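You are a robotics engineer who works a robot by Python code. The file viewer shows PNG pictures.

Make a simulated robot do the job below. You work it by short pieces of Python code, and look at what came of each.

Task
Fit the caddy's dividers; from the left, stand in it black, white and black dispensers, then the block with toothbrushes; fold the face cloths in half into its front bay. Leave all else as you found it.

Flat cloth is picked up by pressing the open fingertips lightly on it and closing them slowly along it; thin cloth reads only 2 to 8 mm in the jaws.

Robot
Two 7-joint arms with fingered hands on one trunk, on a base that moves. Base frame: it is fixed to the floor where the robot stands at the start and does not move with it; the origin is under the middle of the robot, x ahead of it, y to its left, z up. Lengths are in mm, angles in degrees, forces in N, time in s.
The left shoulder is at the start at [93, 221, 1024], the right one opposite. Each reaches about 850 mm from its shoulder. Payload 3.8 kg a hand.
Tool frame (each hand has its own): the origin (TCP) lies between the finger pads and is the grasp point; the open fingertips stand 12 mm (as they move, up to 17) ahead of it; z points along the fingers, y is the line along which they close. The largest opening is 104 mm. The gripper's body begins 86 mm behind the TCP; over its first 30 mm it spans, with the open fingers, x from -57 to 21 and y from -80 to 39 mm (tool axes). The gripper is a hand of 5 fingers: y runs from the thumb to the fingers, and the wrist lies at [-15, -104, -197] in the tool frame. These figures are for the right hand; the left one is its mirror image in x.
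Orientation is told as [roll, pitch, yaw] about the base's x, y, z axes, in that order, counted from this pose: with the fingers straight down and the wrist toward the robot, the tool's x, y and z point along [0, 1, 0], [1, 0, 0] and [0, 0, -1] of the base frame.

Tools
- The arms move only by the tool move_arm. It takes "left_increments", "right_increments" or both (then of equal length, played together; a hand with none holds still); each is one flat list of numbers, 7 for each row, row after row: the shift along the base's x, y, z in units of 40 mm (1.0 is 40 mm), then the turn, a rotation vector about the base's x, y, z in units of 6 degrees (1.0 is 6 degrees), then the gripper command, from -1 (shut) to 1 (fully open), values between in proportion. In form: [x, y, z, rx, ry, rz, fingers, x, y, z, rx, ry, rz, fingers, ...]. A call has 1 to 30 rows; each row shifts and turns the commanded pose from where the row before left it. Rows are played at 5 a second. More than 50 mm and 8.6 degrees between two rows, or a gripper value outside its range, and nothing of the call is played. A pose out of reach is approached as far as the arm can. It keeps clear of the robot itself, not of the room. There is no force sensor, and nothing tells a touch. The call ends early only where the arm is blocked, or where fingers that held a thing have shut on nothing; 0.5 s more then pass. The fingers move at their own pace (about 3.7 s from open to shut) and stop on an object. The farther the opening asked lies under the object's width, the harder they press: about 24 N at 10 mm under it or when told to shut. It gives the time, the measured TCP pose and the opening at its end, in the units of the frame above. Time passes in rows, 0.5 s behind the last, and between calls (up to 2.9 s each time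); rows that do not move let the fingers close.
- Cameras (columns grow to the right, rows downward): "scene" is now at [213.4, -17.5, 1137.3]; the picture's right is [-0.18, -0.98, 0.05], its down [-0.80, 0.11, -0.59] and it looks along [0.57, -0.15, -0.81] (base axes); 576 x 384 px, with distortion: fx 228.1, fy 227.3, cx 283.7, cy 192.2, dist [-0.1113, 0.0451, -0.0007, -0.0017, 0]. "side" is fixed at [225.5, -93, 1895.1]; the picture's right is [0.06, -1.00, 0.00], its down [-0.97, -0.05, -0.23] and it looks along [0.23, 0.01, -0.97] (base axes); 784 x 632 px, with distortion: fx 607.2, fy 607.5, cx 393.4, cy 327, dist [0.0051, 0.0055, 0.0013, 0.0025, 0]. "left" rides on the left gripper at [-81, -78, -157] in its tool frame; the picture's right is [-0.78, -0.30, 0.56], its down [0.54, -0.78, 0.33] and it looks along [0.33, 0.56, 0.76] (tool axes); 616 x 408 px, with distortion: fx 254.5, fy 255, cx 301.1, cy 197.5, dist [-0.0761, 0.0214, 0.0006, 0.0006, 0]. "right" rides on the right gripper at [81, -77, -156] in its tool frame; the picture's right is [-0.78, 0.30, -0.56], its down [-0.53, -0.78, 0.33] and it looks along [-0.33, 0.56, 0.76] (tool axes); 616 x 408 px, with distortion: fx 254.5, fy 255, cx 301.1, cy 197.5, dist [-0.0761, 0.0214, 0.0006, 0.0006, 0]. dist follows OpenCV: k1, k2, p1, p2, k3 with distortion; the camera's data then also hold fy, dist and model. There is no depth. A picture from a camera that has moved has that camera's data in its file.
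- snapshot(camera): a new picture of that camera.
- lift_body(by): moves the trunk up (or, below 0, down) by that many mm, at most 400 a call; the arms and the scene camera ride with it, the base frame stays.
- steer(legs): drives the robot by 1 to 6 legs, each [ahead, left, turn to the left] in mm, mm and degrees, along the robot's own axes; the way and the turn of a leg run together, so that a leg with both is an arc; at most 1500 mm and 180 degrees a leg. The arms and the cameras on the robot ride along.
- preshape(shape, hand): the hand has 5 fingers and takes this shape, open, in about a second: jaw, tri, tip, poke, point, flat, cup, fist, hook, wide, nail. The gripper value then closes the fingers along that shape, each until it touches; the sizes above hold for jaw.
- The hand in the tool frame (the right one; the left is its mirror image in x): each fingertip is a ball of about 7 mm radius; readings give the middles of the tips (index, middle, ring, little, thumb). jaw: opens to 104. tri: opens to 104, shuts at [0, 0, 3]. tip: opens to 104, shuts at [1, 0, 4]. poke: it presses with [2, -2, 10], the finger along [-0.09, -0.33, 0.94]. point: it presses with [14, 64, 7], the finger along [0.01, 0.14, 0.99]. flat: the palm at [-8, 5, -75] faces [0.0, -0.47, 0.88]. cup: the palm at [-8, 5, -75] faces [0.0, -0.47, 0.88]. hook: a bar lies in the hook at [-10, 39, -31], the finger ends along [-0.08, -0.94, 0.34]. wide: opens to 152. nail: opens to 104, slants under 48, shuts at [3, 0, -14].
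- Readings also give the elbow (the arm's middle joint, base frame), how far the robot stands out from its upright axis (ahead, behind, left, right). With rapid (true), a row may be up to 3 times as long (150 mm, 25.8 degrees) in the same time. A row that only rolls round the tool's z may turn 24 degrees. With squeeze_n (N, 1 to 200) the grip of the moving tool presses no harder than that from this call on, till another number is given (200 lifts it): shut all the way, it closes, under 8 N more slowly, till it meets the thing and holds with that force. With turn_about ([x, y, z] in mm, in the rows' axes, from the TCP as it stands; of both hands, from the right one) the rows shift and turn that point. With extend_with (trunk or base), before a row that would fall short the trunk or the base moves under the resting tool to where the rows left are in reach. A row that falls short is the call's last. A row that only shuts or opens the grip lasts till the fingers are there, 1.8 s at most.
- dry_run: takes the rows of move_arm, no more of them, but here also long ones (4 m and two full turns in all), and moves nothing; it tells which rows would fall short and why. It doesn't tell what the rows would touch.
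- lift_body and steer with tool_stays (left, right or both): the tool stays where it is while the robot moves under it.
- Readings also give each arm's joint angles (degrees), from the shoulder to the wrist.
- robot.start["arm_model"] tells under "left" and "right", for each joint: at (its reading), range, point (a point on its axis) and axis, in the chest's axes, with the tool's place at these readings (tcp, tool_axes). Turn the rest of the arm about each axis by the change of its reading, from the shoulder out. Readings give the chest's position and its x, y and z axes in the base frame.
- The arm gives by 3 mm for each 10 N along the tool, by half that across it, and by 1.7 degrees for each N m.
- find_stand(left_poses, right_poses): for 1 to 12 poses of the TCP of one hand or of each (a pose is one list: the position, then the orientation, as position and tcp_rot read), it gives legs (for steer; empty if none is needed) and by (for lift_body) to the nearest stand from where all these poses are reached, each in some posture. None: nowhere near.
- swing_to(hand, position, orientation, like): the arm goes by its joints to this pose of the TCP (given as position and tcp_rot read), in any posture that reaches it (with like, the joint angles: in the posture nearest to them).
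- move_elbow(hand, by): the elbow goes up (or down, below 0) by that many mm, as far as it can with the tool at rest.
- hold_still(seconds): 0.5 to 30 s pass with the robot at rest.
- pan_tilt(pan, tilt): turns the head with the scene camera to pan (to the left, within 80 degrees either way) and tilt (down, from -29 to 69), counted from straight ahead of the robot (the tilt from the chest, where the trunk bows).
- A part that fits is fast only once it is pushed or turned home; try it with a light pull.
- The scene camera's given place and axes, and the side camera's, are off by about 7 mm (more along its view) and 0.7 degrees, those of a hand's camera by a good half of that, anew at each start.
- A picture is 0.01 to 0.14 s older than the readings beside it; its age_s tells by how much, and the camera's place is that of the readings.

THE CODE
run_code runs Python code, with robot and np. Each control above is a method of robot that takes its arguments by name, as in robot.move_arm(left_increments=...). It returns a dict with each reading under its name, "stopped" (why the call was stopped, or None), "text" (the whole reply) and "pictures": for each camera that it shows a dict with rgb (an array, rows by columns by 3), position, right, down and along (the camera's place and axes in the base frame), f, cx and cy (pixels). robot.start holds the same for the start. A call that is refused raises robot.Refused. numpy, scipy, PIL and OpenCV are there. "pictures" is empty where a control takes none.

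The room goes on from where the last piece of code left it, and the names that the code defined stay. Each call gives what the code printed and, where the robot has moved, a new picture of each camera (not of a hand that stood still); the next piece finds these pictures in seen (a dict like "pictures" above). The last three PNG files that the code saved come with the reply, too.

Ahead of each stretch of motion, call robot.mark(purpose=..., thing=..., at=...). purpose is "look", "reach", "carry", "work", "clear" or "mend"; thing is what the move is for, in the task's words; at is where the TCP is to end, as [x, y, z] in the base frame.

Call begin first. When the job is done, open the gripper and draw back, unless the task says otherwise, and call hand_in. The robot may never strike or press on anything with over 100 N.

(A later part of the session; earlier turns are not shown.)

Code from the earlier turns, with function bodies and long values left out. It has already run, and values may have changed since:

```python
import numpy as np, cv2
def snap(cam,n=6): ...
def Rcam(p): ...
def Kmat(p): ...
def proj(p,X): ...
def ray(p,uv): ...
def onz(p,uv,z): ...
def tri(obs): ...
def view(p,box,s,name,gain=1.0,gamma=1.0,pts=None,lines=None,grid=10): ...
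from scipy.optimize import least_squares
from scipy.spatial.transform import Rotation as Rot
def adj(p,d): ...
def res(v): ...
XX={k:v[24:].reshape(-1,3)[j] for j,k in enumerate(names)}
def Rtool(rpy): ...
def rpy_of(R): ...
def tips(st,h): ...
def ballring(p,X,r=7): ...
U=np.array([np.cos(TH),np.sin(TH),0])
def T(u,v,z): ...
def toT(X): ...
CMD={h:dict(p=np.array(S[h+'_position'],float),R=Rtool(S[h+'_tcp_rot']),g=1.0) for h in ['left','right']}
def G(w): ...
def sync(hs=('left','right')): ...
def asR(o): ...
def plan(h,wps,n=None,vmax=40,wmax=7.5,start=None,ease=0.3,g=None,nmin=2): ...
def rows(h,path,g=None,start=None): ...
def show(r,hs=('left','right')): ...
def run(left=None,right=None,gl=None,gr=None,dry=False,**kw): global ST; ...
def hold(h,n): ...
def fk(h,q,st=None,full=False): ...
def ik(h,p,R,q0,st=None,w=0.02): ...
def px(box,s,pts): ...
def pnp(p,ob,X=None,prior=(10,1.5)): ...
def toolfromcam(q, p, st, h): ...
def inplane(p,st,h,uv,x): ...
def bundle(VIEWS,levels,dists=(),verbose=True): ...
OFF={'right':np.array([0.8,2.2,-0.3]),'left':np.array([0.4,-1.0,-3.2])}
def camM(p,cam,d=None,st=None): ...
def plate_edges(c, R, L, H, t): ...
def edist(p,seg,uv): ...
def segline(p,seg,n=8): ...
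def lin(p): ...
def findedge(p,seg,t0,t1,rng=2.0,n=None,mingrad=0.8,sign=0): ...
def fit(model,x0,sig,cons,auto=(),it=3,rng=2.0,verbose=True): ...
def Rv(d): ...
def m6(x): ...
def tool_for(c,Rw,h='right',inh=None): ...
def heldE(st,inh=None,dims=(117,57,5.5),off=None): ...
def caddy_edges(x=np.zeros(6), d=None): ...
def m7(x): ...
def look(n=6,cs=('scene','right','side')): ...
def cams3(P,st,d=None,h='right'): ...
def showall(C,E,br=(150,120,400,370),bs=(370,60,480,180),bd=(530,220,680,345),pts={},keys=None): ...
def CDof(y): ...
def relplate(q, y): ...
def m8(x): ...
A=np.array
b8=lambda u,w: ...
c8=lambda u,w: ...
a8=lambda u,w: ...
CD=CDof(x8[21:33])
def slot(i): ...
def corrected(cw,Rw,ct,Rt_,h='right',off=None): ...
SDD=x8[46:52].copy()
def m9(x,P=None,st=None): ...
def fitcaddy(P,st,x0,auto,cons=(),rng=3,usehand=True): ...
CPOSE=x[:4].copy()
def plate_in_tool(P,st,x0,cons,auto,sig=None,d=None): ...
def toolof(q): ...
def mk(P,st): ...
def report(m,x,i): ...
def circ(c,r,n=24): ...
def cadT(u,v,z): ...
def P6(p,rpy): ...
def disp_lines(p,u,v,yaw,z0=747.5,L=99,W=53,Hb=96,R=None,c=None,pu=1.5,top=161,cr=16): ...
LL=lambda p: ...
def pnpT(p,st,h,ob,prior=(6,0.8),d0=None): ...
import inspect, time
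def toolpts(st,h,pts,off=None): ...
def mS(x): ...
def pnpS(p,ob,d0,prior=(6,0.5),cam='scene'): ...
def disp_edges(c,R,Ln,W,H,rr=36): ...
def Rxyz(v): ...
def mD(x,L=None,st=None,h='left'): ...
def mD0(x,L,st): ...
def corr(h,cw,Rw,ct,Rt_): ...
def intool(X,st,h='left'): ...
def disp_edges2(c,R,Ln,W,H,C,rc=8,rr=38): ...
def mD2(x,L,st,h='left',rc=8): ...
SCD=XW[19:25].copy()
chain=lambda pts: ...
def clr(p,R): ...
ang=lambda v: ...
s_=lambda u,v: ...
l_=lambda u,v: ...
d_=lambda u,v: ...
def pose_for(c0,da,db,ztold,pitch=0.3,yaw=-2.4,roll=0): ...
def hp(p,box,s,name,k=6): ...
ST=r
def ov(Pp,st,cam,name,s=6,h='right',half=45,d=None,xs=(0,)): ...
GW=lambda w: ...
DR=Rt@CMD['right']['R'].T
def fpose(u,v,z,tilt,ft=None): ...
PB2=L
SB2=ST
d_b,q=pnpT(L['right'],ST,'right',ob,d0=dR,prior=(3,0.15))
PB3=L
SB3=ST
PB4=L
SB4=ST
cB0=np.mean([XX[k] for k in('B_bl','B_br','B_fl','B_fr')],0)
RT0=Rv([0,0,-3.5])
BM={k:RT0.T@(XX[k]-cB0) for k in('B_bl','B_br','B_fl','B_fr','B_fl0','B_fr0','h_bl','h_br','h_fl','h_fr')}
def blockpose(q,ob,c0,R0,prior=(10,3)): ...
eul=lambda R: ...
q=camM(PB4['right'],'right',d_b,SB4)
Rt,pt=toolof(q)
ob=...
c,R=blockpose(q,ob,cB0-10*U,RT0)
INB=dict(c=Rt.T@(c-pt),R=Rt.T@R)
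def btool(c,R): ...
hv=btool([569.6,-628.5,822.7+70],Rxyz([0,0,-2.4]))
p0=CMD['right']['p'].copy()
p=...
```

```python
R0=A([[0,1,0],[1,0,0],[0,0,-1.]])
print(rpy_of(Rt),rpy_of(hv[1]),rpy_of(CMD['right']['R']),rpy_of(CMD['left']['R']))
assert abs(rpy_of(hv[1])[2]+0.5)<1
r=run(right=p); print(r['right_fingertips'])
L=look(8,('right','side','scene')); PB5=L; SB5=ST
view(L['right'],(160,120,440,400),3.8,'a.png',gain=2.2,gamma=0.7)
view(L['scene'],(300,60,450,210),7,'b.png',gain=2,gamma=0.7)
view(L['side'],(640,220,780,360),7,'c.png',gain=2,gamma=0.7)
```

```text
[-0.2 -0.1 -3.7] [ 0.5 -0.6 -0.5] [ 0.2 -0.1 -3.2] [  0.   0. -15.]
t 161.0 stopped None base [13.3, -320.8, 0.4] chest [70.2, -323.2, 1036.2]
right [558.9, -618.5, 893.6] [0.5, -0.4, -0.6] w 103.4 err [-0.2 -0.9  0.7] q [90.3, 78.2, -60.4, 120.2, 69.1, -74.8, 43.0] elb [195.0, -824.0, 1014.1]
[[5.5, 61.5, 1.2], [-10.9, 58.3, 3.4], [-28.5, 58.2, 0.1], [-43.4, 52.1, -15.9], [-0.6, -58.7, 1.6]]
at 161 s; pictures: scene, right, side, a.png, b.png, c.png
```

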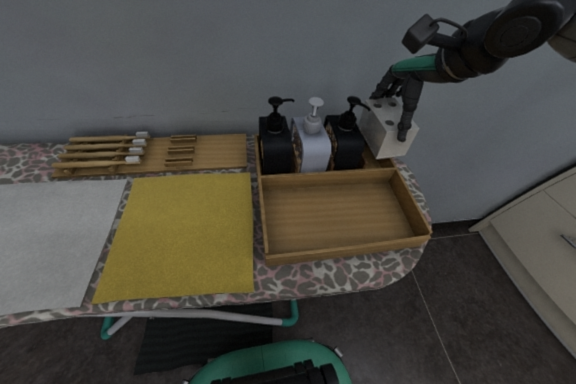

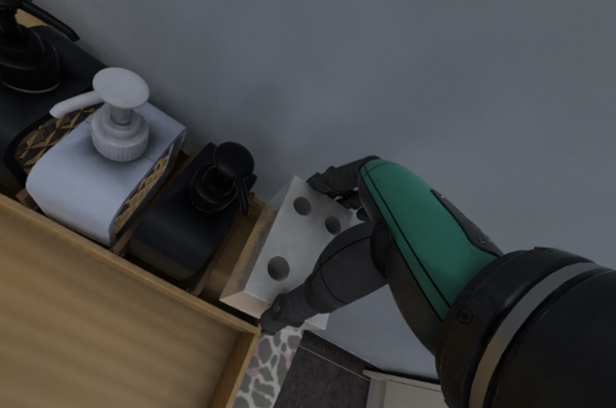

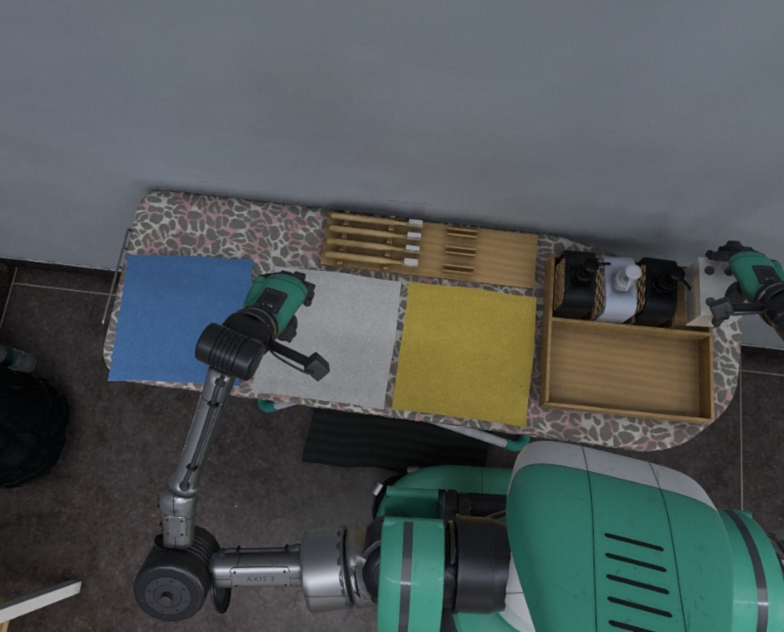

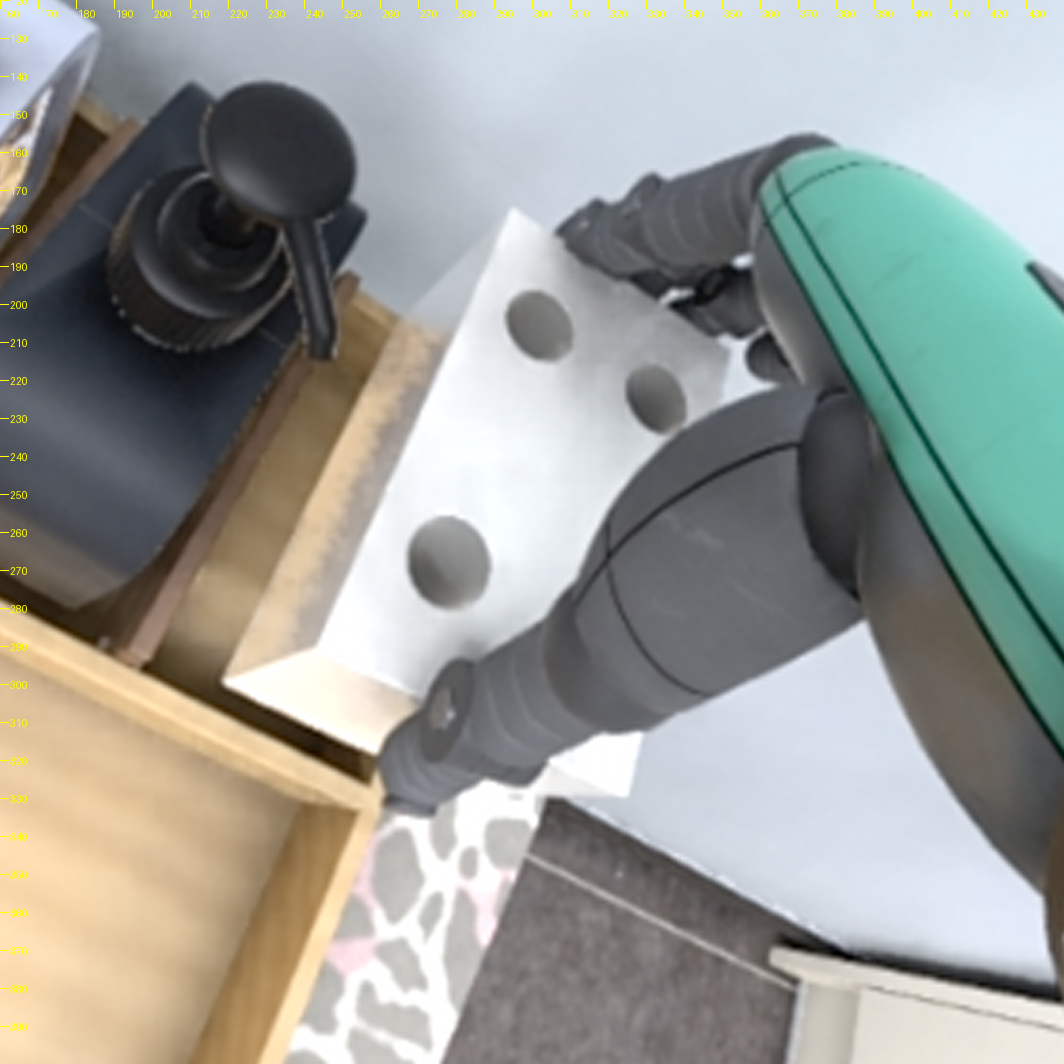

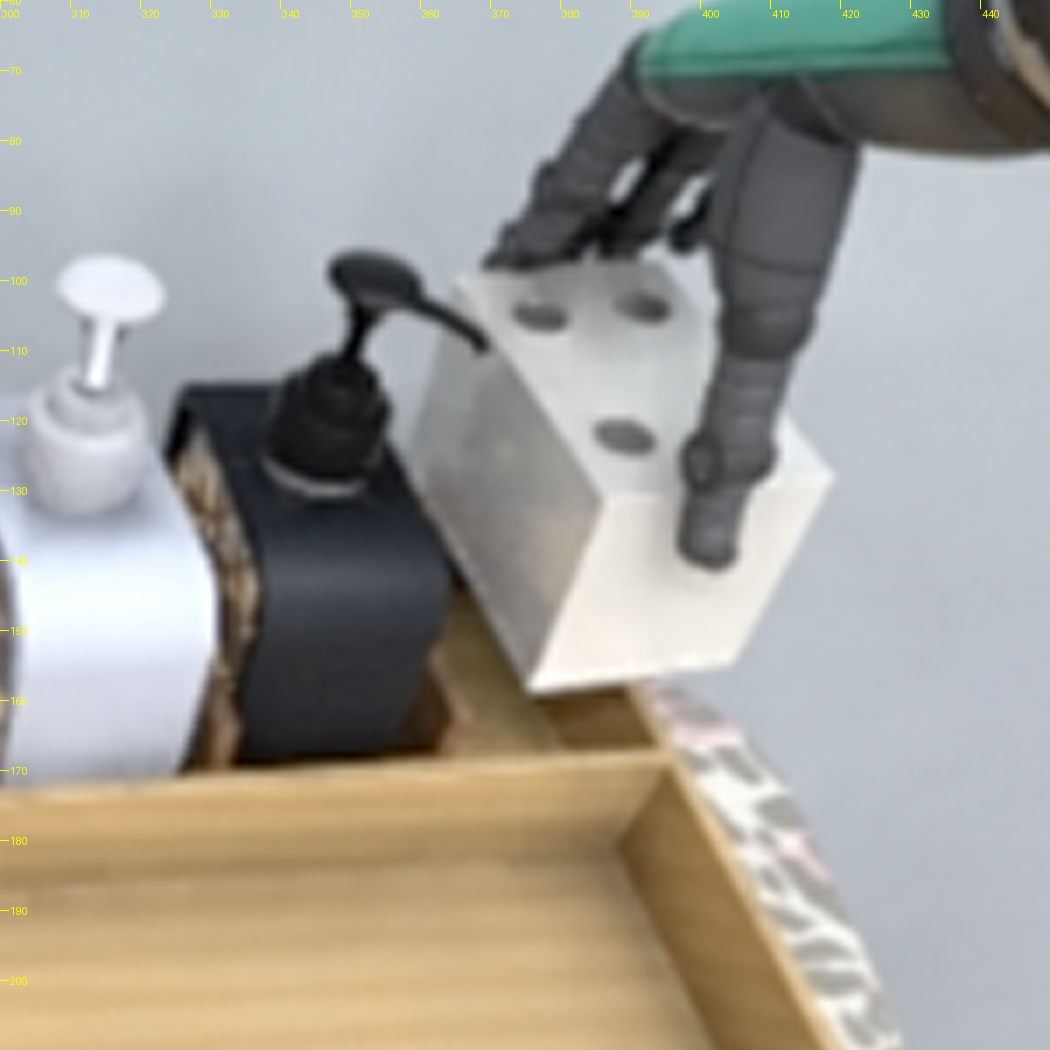

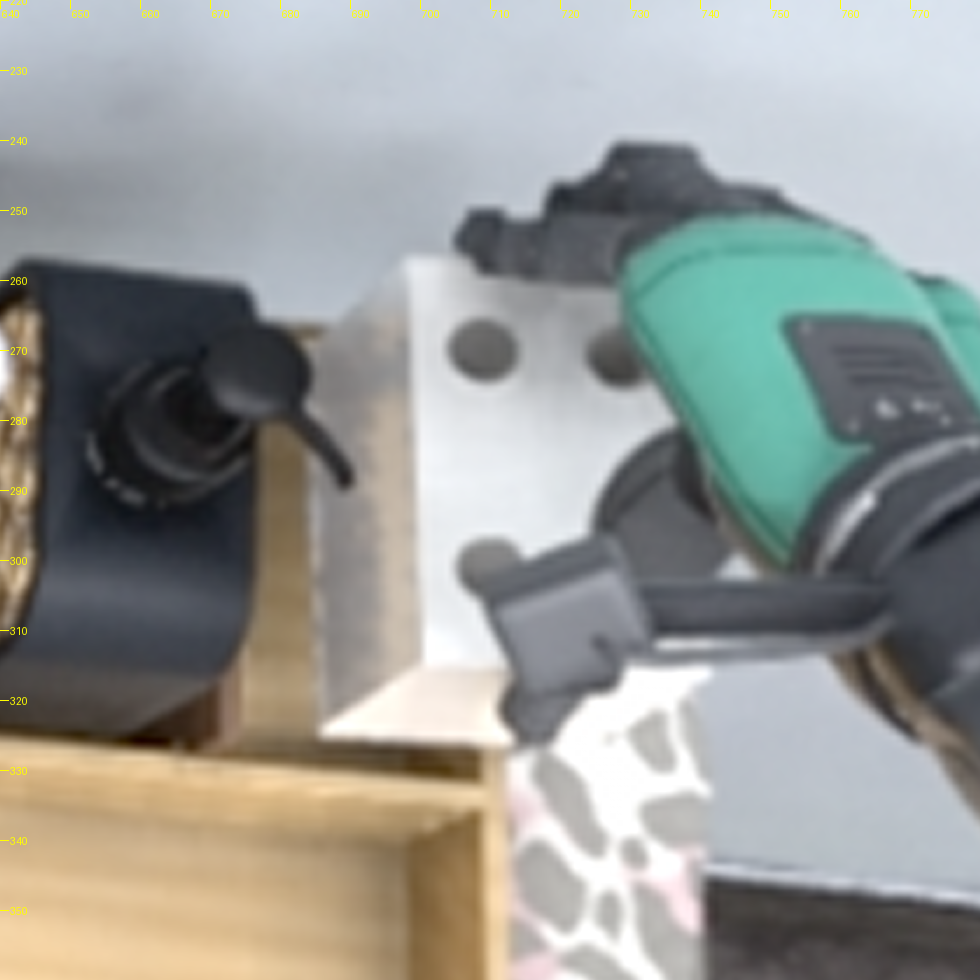

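```python
def block_edges(c,R,Ln,W,H):
    P=lambda a,b,z: A(c)+R@A([a*Ln/2,b*W/2,-z*H],float)
    return {'tl':(P(1,1,0),P(-1,1,0)),'tr':(P(1,-1,0),P(-1,-1,0)),'tb':(P(1,1,0),P(1,-1,0)),'tf':(P(-1,1,0),P(-1,-1,0)),
            'ul':(P(1,1,1),P(-1,1,1)),'uf':(P(-1,1,1),P(-1,-1,1)),'vbl':(P(1,1,0),P(1,1,1)),'vfl':(P(-1,1,0),P(-1,1,1)),'vfr':(P(-1,-1,0),P(-1,-1,1)),
            'hb':(A(c)+R@BM['h_bl'],A(c)+R@BM['h_br']),'hf':(A(c)+R@BM['h_fl'],A(c)+R@BM['h_fr'])}
def mB(x,L,st):
    C=dict(r=camM(L['right'],'right',x[9:15],st),s=camM(L['scene'],'scene',x[19:25]),d=camM(L['side'],'side',SDD))
    E=caddy_edges(x[15:19],CD); E.update(block_edges(x[:3],Rxyz(x[3:6]),*x[6:9])); return E,C
r_=lambda u,v:(160+u/3.8,120+v/3.8); s_=lambda u,v:(300+u/7,60+v/7); d_=lambda u,v:(640+u/7,220+v/7)
cons=[('r',('tl',0),r_(513,207)),('r',('tl',1),r_(317,646)),('r',('ul',1),r_(222,683)),('r',('tf',1),r_(628,796)),('r',('tb',1),r_(731,349)),('r',('hb',0),r_(539,325)),('r',('hb',1),r_(656,398)),('r',('hf',0),r_(449,562)),
 ('s',('tl',0),s_(456,274)),('s',('tl',1),s_(604,498)),('s',('ul',1),s_(526,692)),('s',('uf',1),s_(734,663)),('s',('tf',1),s_(835,473)),('s',('hb',0),s_(540,316)),('s',('hb',1),s_(645,309)),('s',('hf',0),s_(625,437)),
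 ('d',('tl',0),d_(406,256)),('d',('tl',1),d_(423,665)),('d',('ul',1),d_(321,737)),('d',('hb',0),d_(484,350)),
 ('r',('mid_f',1),r_(361,812)),('s',('mid_f',1),s_(672,766)),('d',('mid_f',1),d_(486,806))]
autoB=[('r','mid_b',0.3,0.45),('r','mid_b',0.55,0.7),('r','mid_b',0.8,0.95),('r','mid_f',0.3,0.95),('r','right_out',0.5,0.65),('r','right_in',0.5,0.65),('r','back_out',0.78,0.84),('r','back_in',0.78,0.84),('r','right_fl',0.5,0.62),
 ('s','left_out',0.1,0.9),('s','right_out',0.3,0.42),('s','mid_b',0.05,0.95),
 ('d','left_out',0.05,0.95),('d','left_in',0.5,0.95),('d','mid_b',0.8,0.95),('d','mid_b',0.03,0.2),('d','right_out',0.45,0.9),
 ('r','tl',0.1,0.9),('r','ul',0.1,0.9),('r','uf',0.1,0.6),('r','vfl',0.15,0.85),('r','tb',0.05,0.25),('s','tl',0.3,0.9),('s','uf',0.1,0.9),('s','vfr',0.1,0.9),('s','vfl',0.1,0.9),('s','ul',0.5,0.9),('d','tl',0.1,0.9),('d','ul',0.1,0.9),('d','uf',0.1,0.6)]
x0=np.r_[569.6,-628.5,892.7,0,0,-2.4,105,65.8,69,OFF['right'],-0.2,0.2,-0.5,CPOSE,SCD]
sig=[10,10,5,6,4,3,1,0.7,1]+[4,4,3,.6,.6,.6]+[1,1,.01,.3]+[.6,.6,.6,.06,.06,.06]
x,sd,pts=fit(lambda x:mB(x,L,ST),x0,sig,cons,autoB,it=4,rng=1.5)
print(np.round(x,2).tolist()); print(np.round(sd,2).tolist()); XB=x.copy()
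E,C=mB(x,L,ST)
view(C['r'],(120,120,400,400),3.8,'a.png',gain=2.2,gamma=0.7,lines=[segline(C['r'],e) for k,e in E.items()],pts=pts['r'])
view(C['s'],(300,60,450,210),7,'b.png',gain=2,gamma=0.7,lines=[segline(C['s'],e) for k,e in E.items() if 'rib' not in k],pts=pts['s'])
view(C['d'],(640,220,780,360),7,'c.png',gain=2,gamma=0.7,lines=[segline(C['d'],e) for k,e in E.items() if 'rib' not in k],pts=pts['d'])
```

```text
r/mid_b n15 -0.09±0.10; r/mid_b n12 -0.00±0.04; r/mid_b n10 -0.05±0.05; r/mid_f n56 0.19±0.18; r/right_out n12 -0.00±0.31; r/right_in n13 -0.11±0.06; r/back_out n3 -0.01±0.38; r/back_in n3 0.23±0.41; r/right_fl n9 0.21±0.16; s/left_out n23 -0.36±0.13; s/right_out n1 0.75±0.00; s/mid_b n29 0.00±0.26; d/left_out n33 0.23±0.17; d/left_in n16 0.23±0.12; d/mid_b n5 -0.10±0.09; d/mid_b n6 -0.00±0.08; d/right_out n15 -0.19±0.34; r/tl n25 0.00±0.10; r/ul n20 0.00±0.13; r/uf n9 -0.00±0.08; r/vfl n4 -0.05±0.18; r/tb n2 0.13±0.12; s/tl n5 -0.10±0.17; s/uf n5 -0.00±0.13; s/vfr n6 -0.09±0.10; s/vfl n5 0.24±0.16; s/ul n3 0.34±0.05; d/tl n11 -0.08±0.11; d/ul n7 0.01±0.29; d/uf n4 0.17±0.09
[565.66, -632.36, 892.94, -5.54, 1.0, -1.81, 104.42, 65.9, 70.05, 4.01, -8.65, -5.28, -0.33, -0.0, -0.56, -5.54, -2.5, -0.0, 1.02, -6.18, 3.09, 3.31, -0.28, -0.29, 0.02]
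[0.69, 0.56, 0.85, 0.28, 0.35, 0.17, 0.66, 0.42, 0.79, 0.39, 0.39, 0.62, 0.19, 0.25, 0.12, 0.21, 0.24, 0.01, 0.08, 0.72, 0.68, 0.55, 0.07, 0.06, 0.06]
at 161 s; pictures: a.png, b.png, c.png
```

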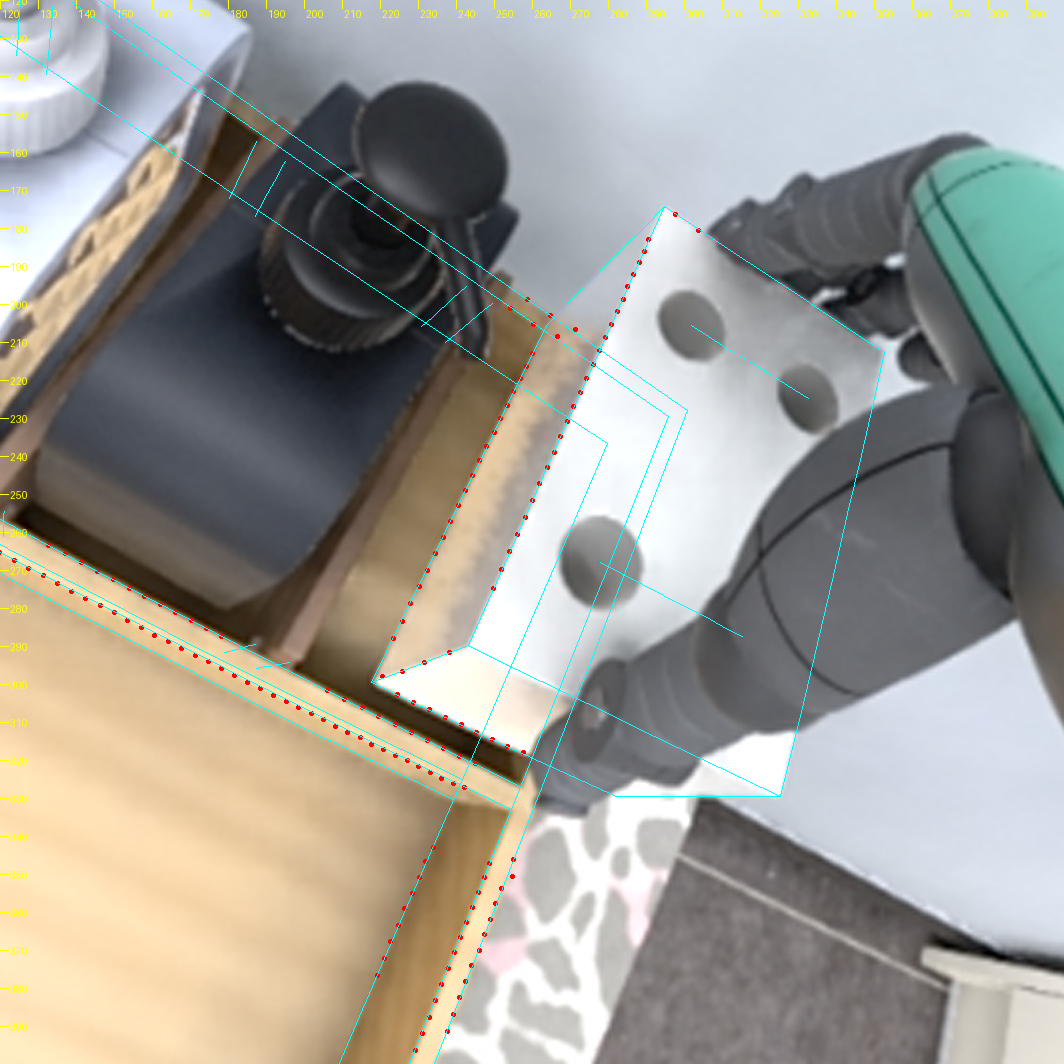

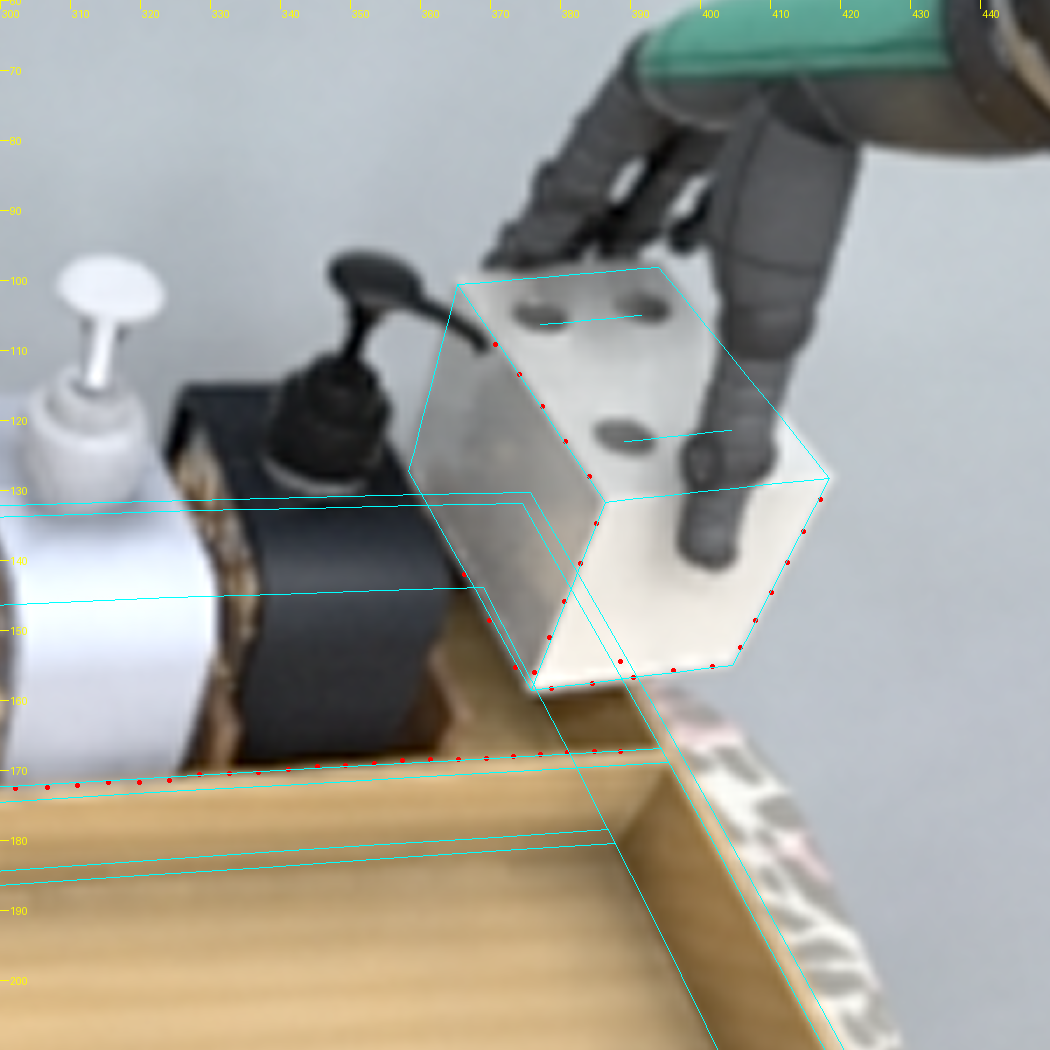

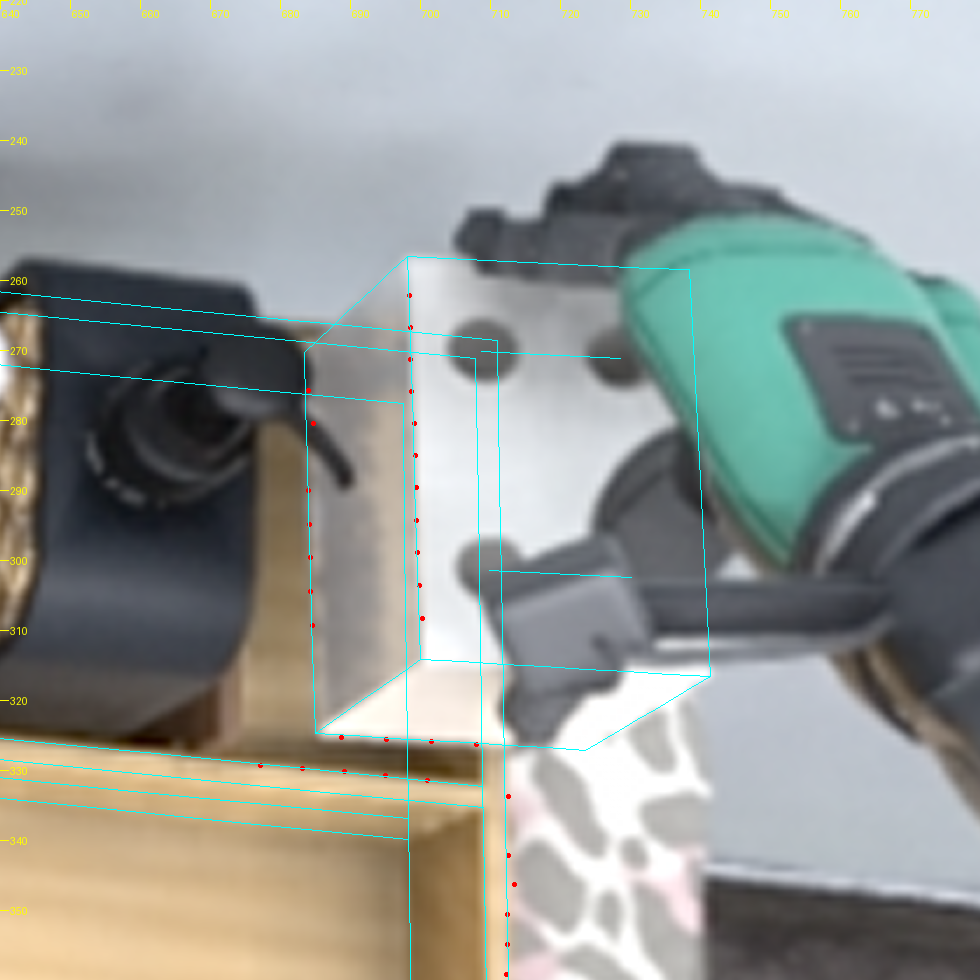

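```python
CP2=XB[15:19].copy()
def incad(X,cp=None):
    cp=CP2 if cp is None else cp; c0=T(610,-480,793)
    return toT(c0+Rv([0,0,-cp[3]])@(A(X)-T(*cp[:3])-c0))
def cadX(u,v,z,cp=None):
    cp=CP2 if cp is None else cp; c0=T(610,-480,793); return c0+Rv([0,0,cp[3]])@(T(u,v,z)-c0)+T(*cp[:3])
for uv in (r_(358,282),r_(300,382),r_(200,565),r_(152,655)): print(np.round(incad(onz(C['r'],uv,812)),1))
print('wall',CD['vr'],'slot',CD['vs'][2],'u',CD['um'],CD['ub'])
print('block top',incad(XB[:3]),'bottom',incad(XB[:3]-Rxyz(XB[3:6])@[0,0,70]))
view(C['r'],(180,180,270,305),9,'a.png',gain=2.5,gamma=0.7,lines=[proj(C['r'],[cadX(u,v,812) for u in np.linspace(552,669,6)]) for v in (CD['vs'][2]-2.75,CD['vs'][2]+2.75)],grid=5)
```

```text
[ 666.3 -553.5  812. ]
[ 629.8 -553.1  812. ]
[ 575.5 -553.7  812. ]
[ 552.9 -554.1  812. ]
wall -625.0125892458968 slot -551.0471010375624 u 550.8798500556076 670.3017235208321
block top [ 606.7 -594.1  892.9] bottom [ 605.6 -600.9  823.3]
at 161 s; pictures: a.png
```

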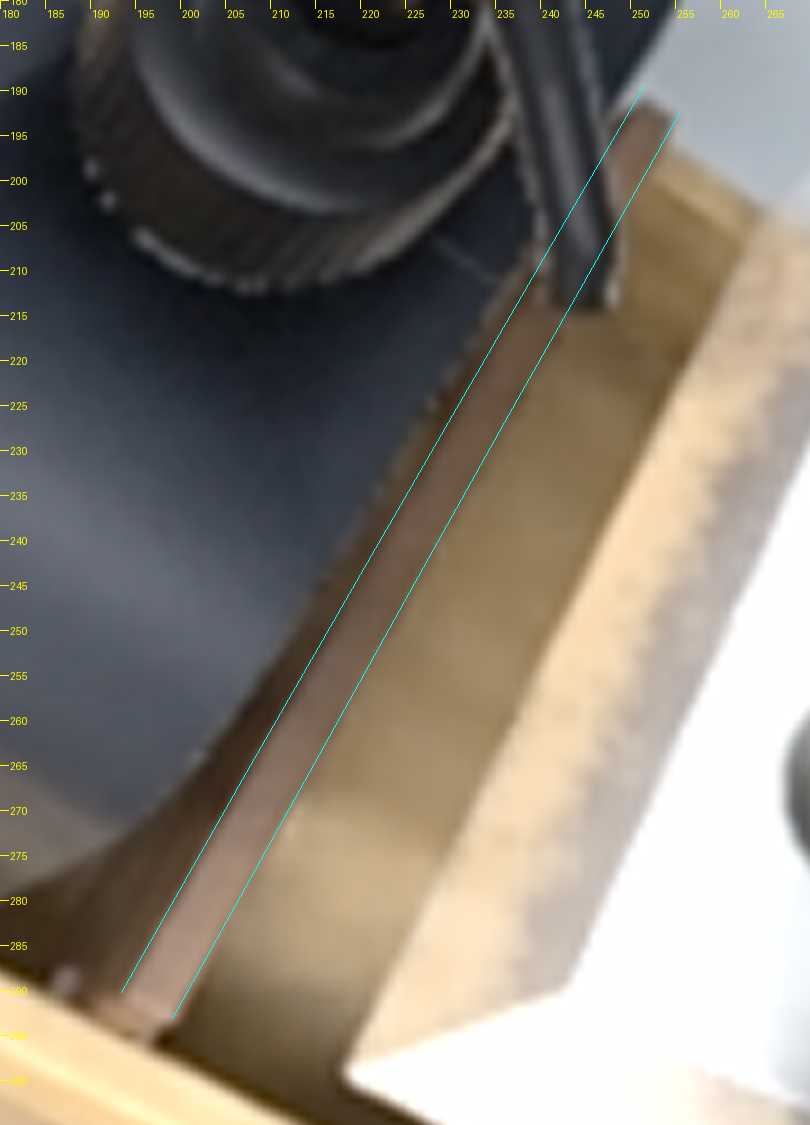

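```python
OFF['right']=XB[9:12].copy()
Rt,pt=toolof(C['r']); tp=pt+A(ST['right_fingertips'])@Rt.T; Rb=Rxyz(XB[3:6])
print('tips in block frame',np.round((tp-XB[:3])@Rb,1))
def setH(h,cw,Rw): return dict(h=h,p=CMD[h]['p'].copy(),R=CMD[h]['R'].copy(),cw=A(cw).copy(),Rw=Rw.copy(),off=OFF[h].copy())
def to_pose(H,ct,Rt_):
    D=Rt_@H['Rw'].T; return A(ct)+D@(H['p']+H['off']-H['cw'])-H['off'],D@H['R']
HB=setH('right',XB[:3],Rb); Rcad=Rxyz([0,0,-3.5+CP2[3]])
w=[to_pose(HB,cadX(610,-591.2,886),Rcad),to_pose(HB,cadX(610,-591,873),Rcad)]
for a in w: print(np.round(a[0],1),np.round(rpy_of(a[1]),1))
p=plan('right',w,vmax=8,wmax=3)
print(len(p))
r=run(right=p); print(r['right_fingertips'])
L=look(8,('right','side','scene')); PB6=L; SB6=ST
x0=XB.copy(); x0[:3]=cadX(610,-591,873); x0[3:6]=[0,0,-2.45]; x0[19:25]=SCD
E,C=mB(x0,L,ST)
view(C['r'],(120,120,400,400),3.8,'a.png',gain=2.2,gamma=0.7,lines=[segline(C['r'],e) for k,e in E.items()])
view(C['s'],(300,60,450,210),7,'b.png',gain=2,gamma=0.7,lines=[segline(C['s'],e) for k,e in E.items() if 'rib' not in k])
view(C['d'],(640,220,780,360),7,'c.png',gain=2,gamma=0.7,lines=[segline(C['d'],e) for k,e in E.items() if 'rib' not in k])
```

```text
tips in block frame [[ 59.4  11.1  -3.9]
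 [ 56.5  -5.   -7.8]
 [ 56.5 -22.9  -6.2]
 [ 50.2 -39.3   8.1]
 [-60.7   3.9  -7.9]]
[ 562.7 -614.3  886.5] [ 6.1 -1.7 -1.4]
[ 562.7 -614.1  873.5] [ 6.1 -1.7 -1.4]
6
t 162.6 stopped None base [13.3, -320.8, 0.4] chest [70.2, -323.1, 1036.1]
right [562.4, -615.0, 873.9] [6.1, -1.5, -1.2] w 103.4 err [-0.3 -0.9  0.4] q [86.6, 81.0, -61.1, 120.3, 70.2, -66.4, 44.9] elb [181.1, -828.1, 1013.2]
[[5.5, 61.5, 1.2], [-10.9, 58.3, 3.4], [-27.1, 59.9, 1.1], [-43.4, 52.1, -15.9], [-0.6, -58.7, 1.6]]
at 163 s; pictures: scene, right, side, a.png, b.png, c.png
```

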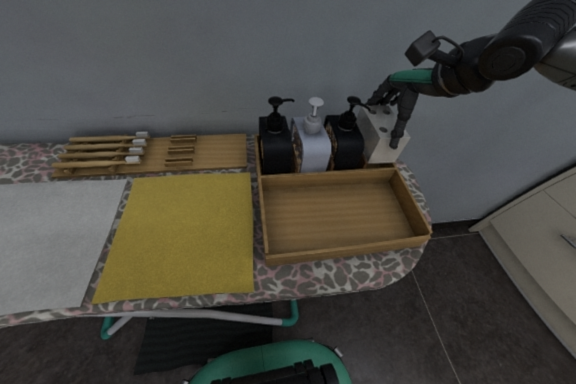

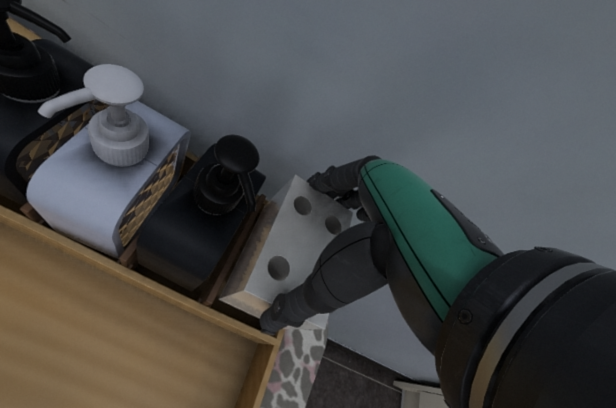

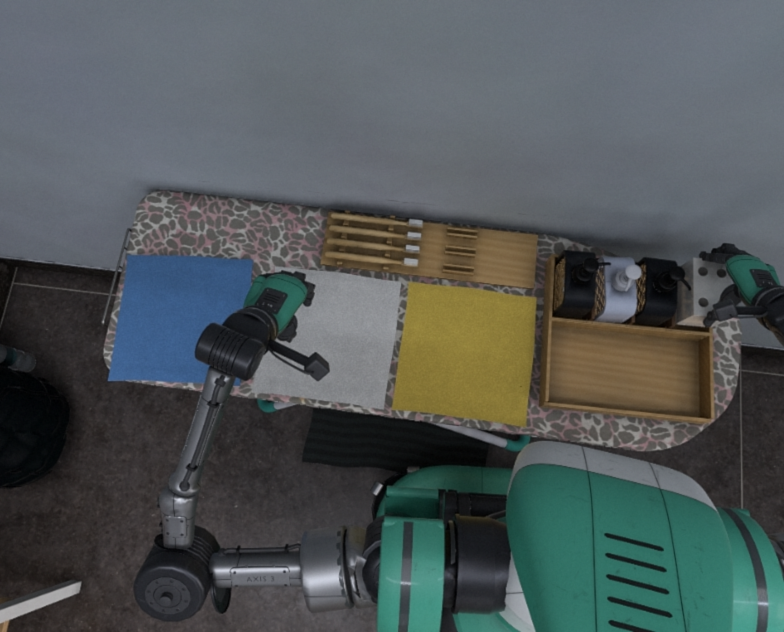

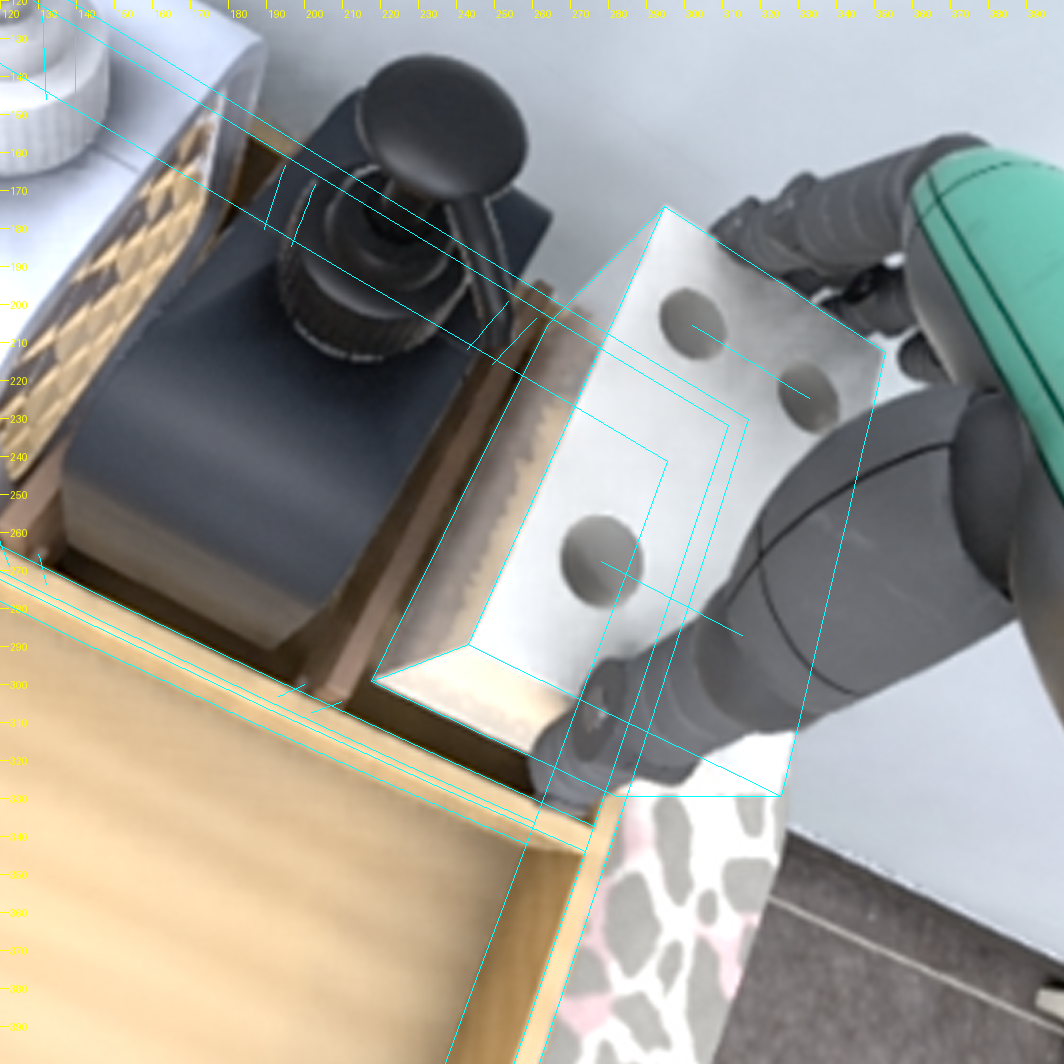

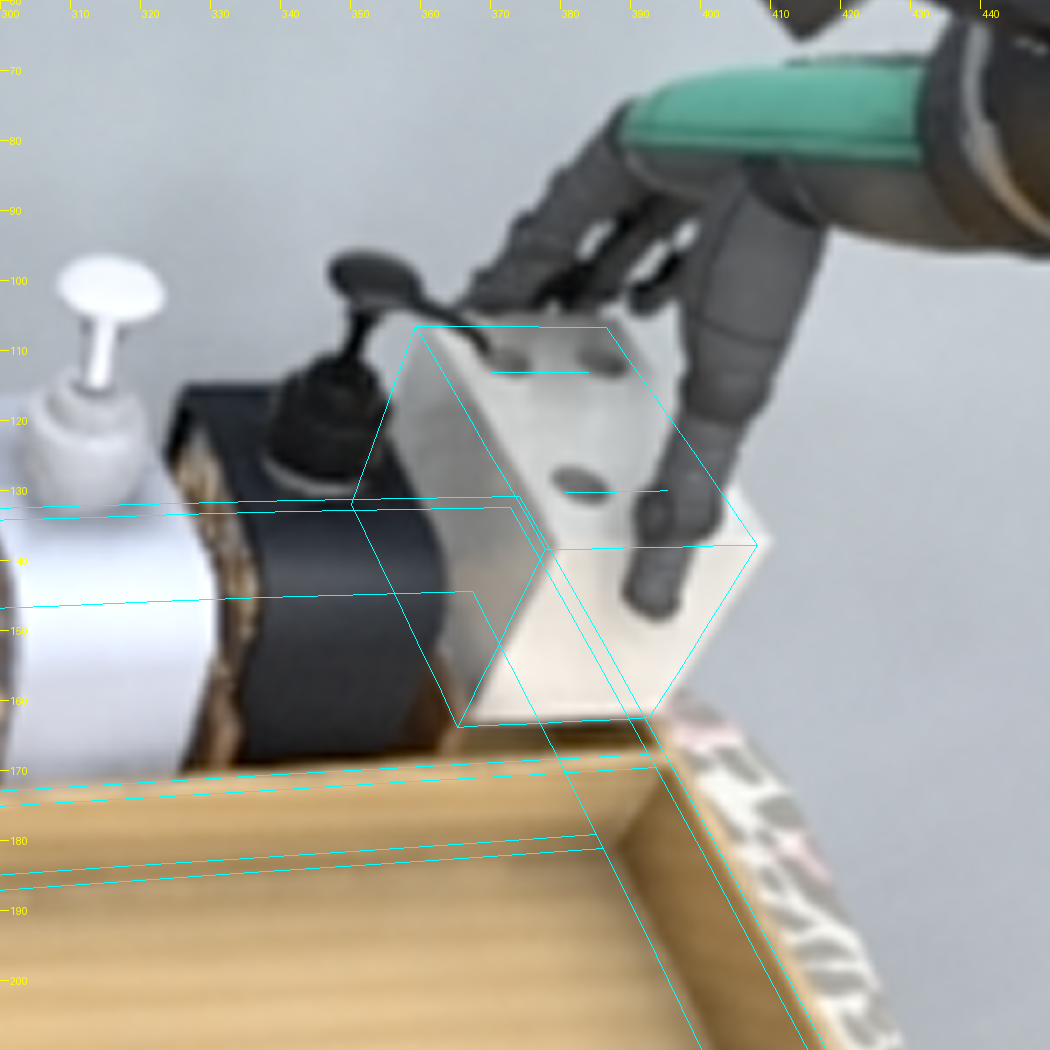

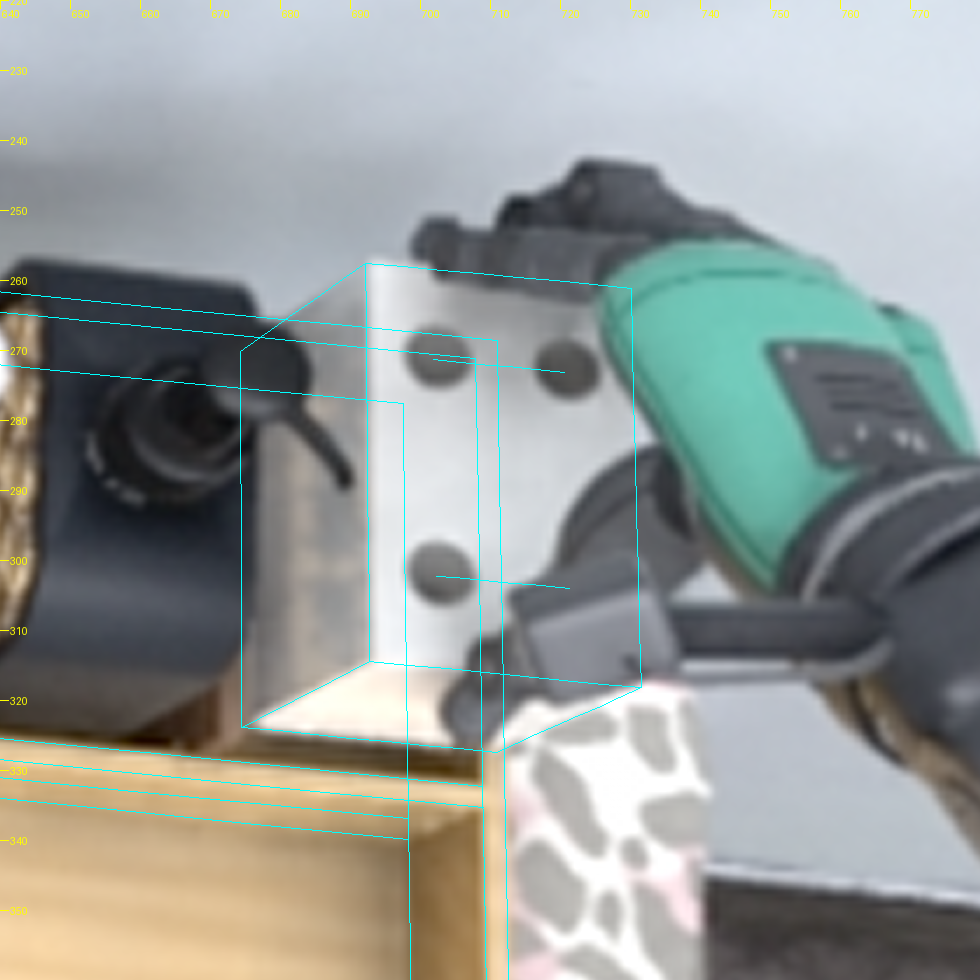

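```python
w=[to_pose(HB,cadX(610.3,-588.3,869),Rcad),to_pose(HB,cadX(610.3,-588.3,857),Rcad)]
r=run(right=plan('right',w,n=4))
L=look(4,('right','scene'))
x0[:3]=cadX(610.3,-589,857.4); x0[19:25]=XB[19:25]
L['side']=PB6['side']; E,C=mB(x0,L,ST)
view(C['r'],(120,120,400,400),3.8,'a.png',gain=2.2,gamma=0.7,lines=[segline(C['r'],e) for k,e in E.items()])
view(C['s'],(340,90,430,190),10,'b.png',gain=1.6,gamma=0.8)
```

```text
t 163.6 stopped None base [13.3, -320.8, 0.4] chest [70.2, -323.2, 1036.1]
right [562.6, -612.3, 858.3] [6.1, -1.5, -1.2] w 101.7 err [-0.5 -0.9  0.8] q [84.9, 81.0, -62.0, 120.8, 68.2, -64.5, 46.2] elb [180.9, -828.0, 1011.0]
at 164 s; pictures: scene, right, side, a.png, b.png
```

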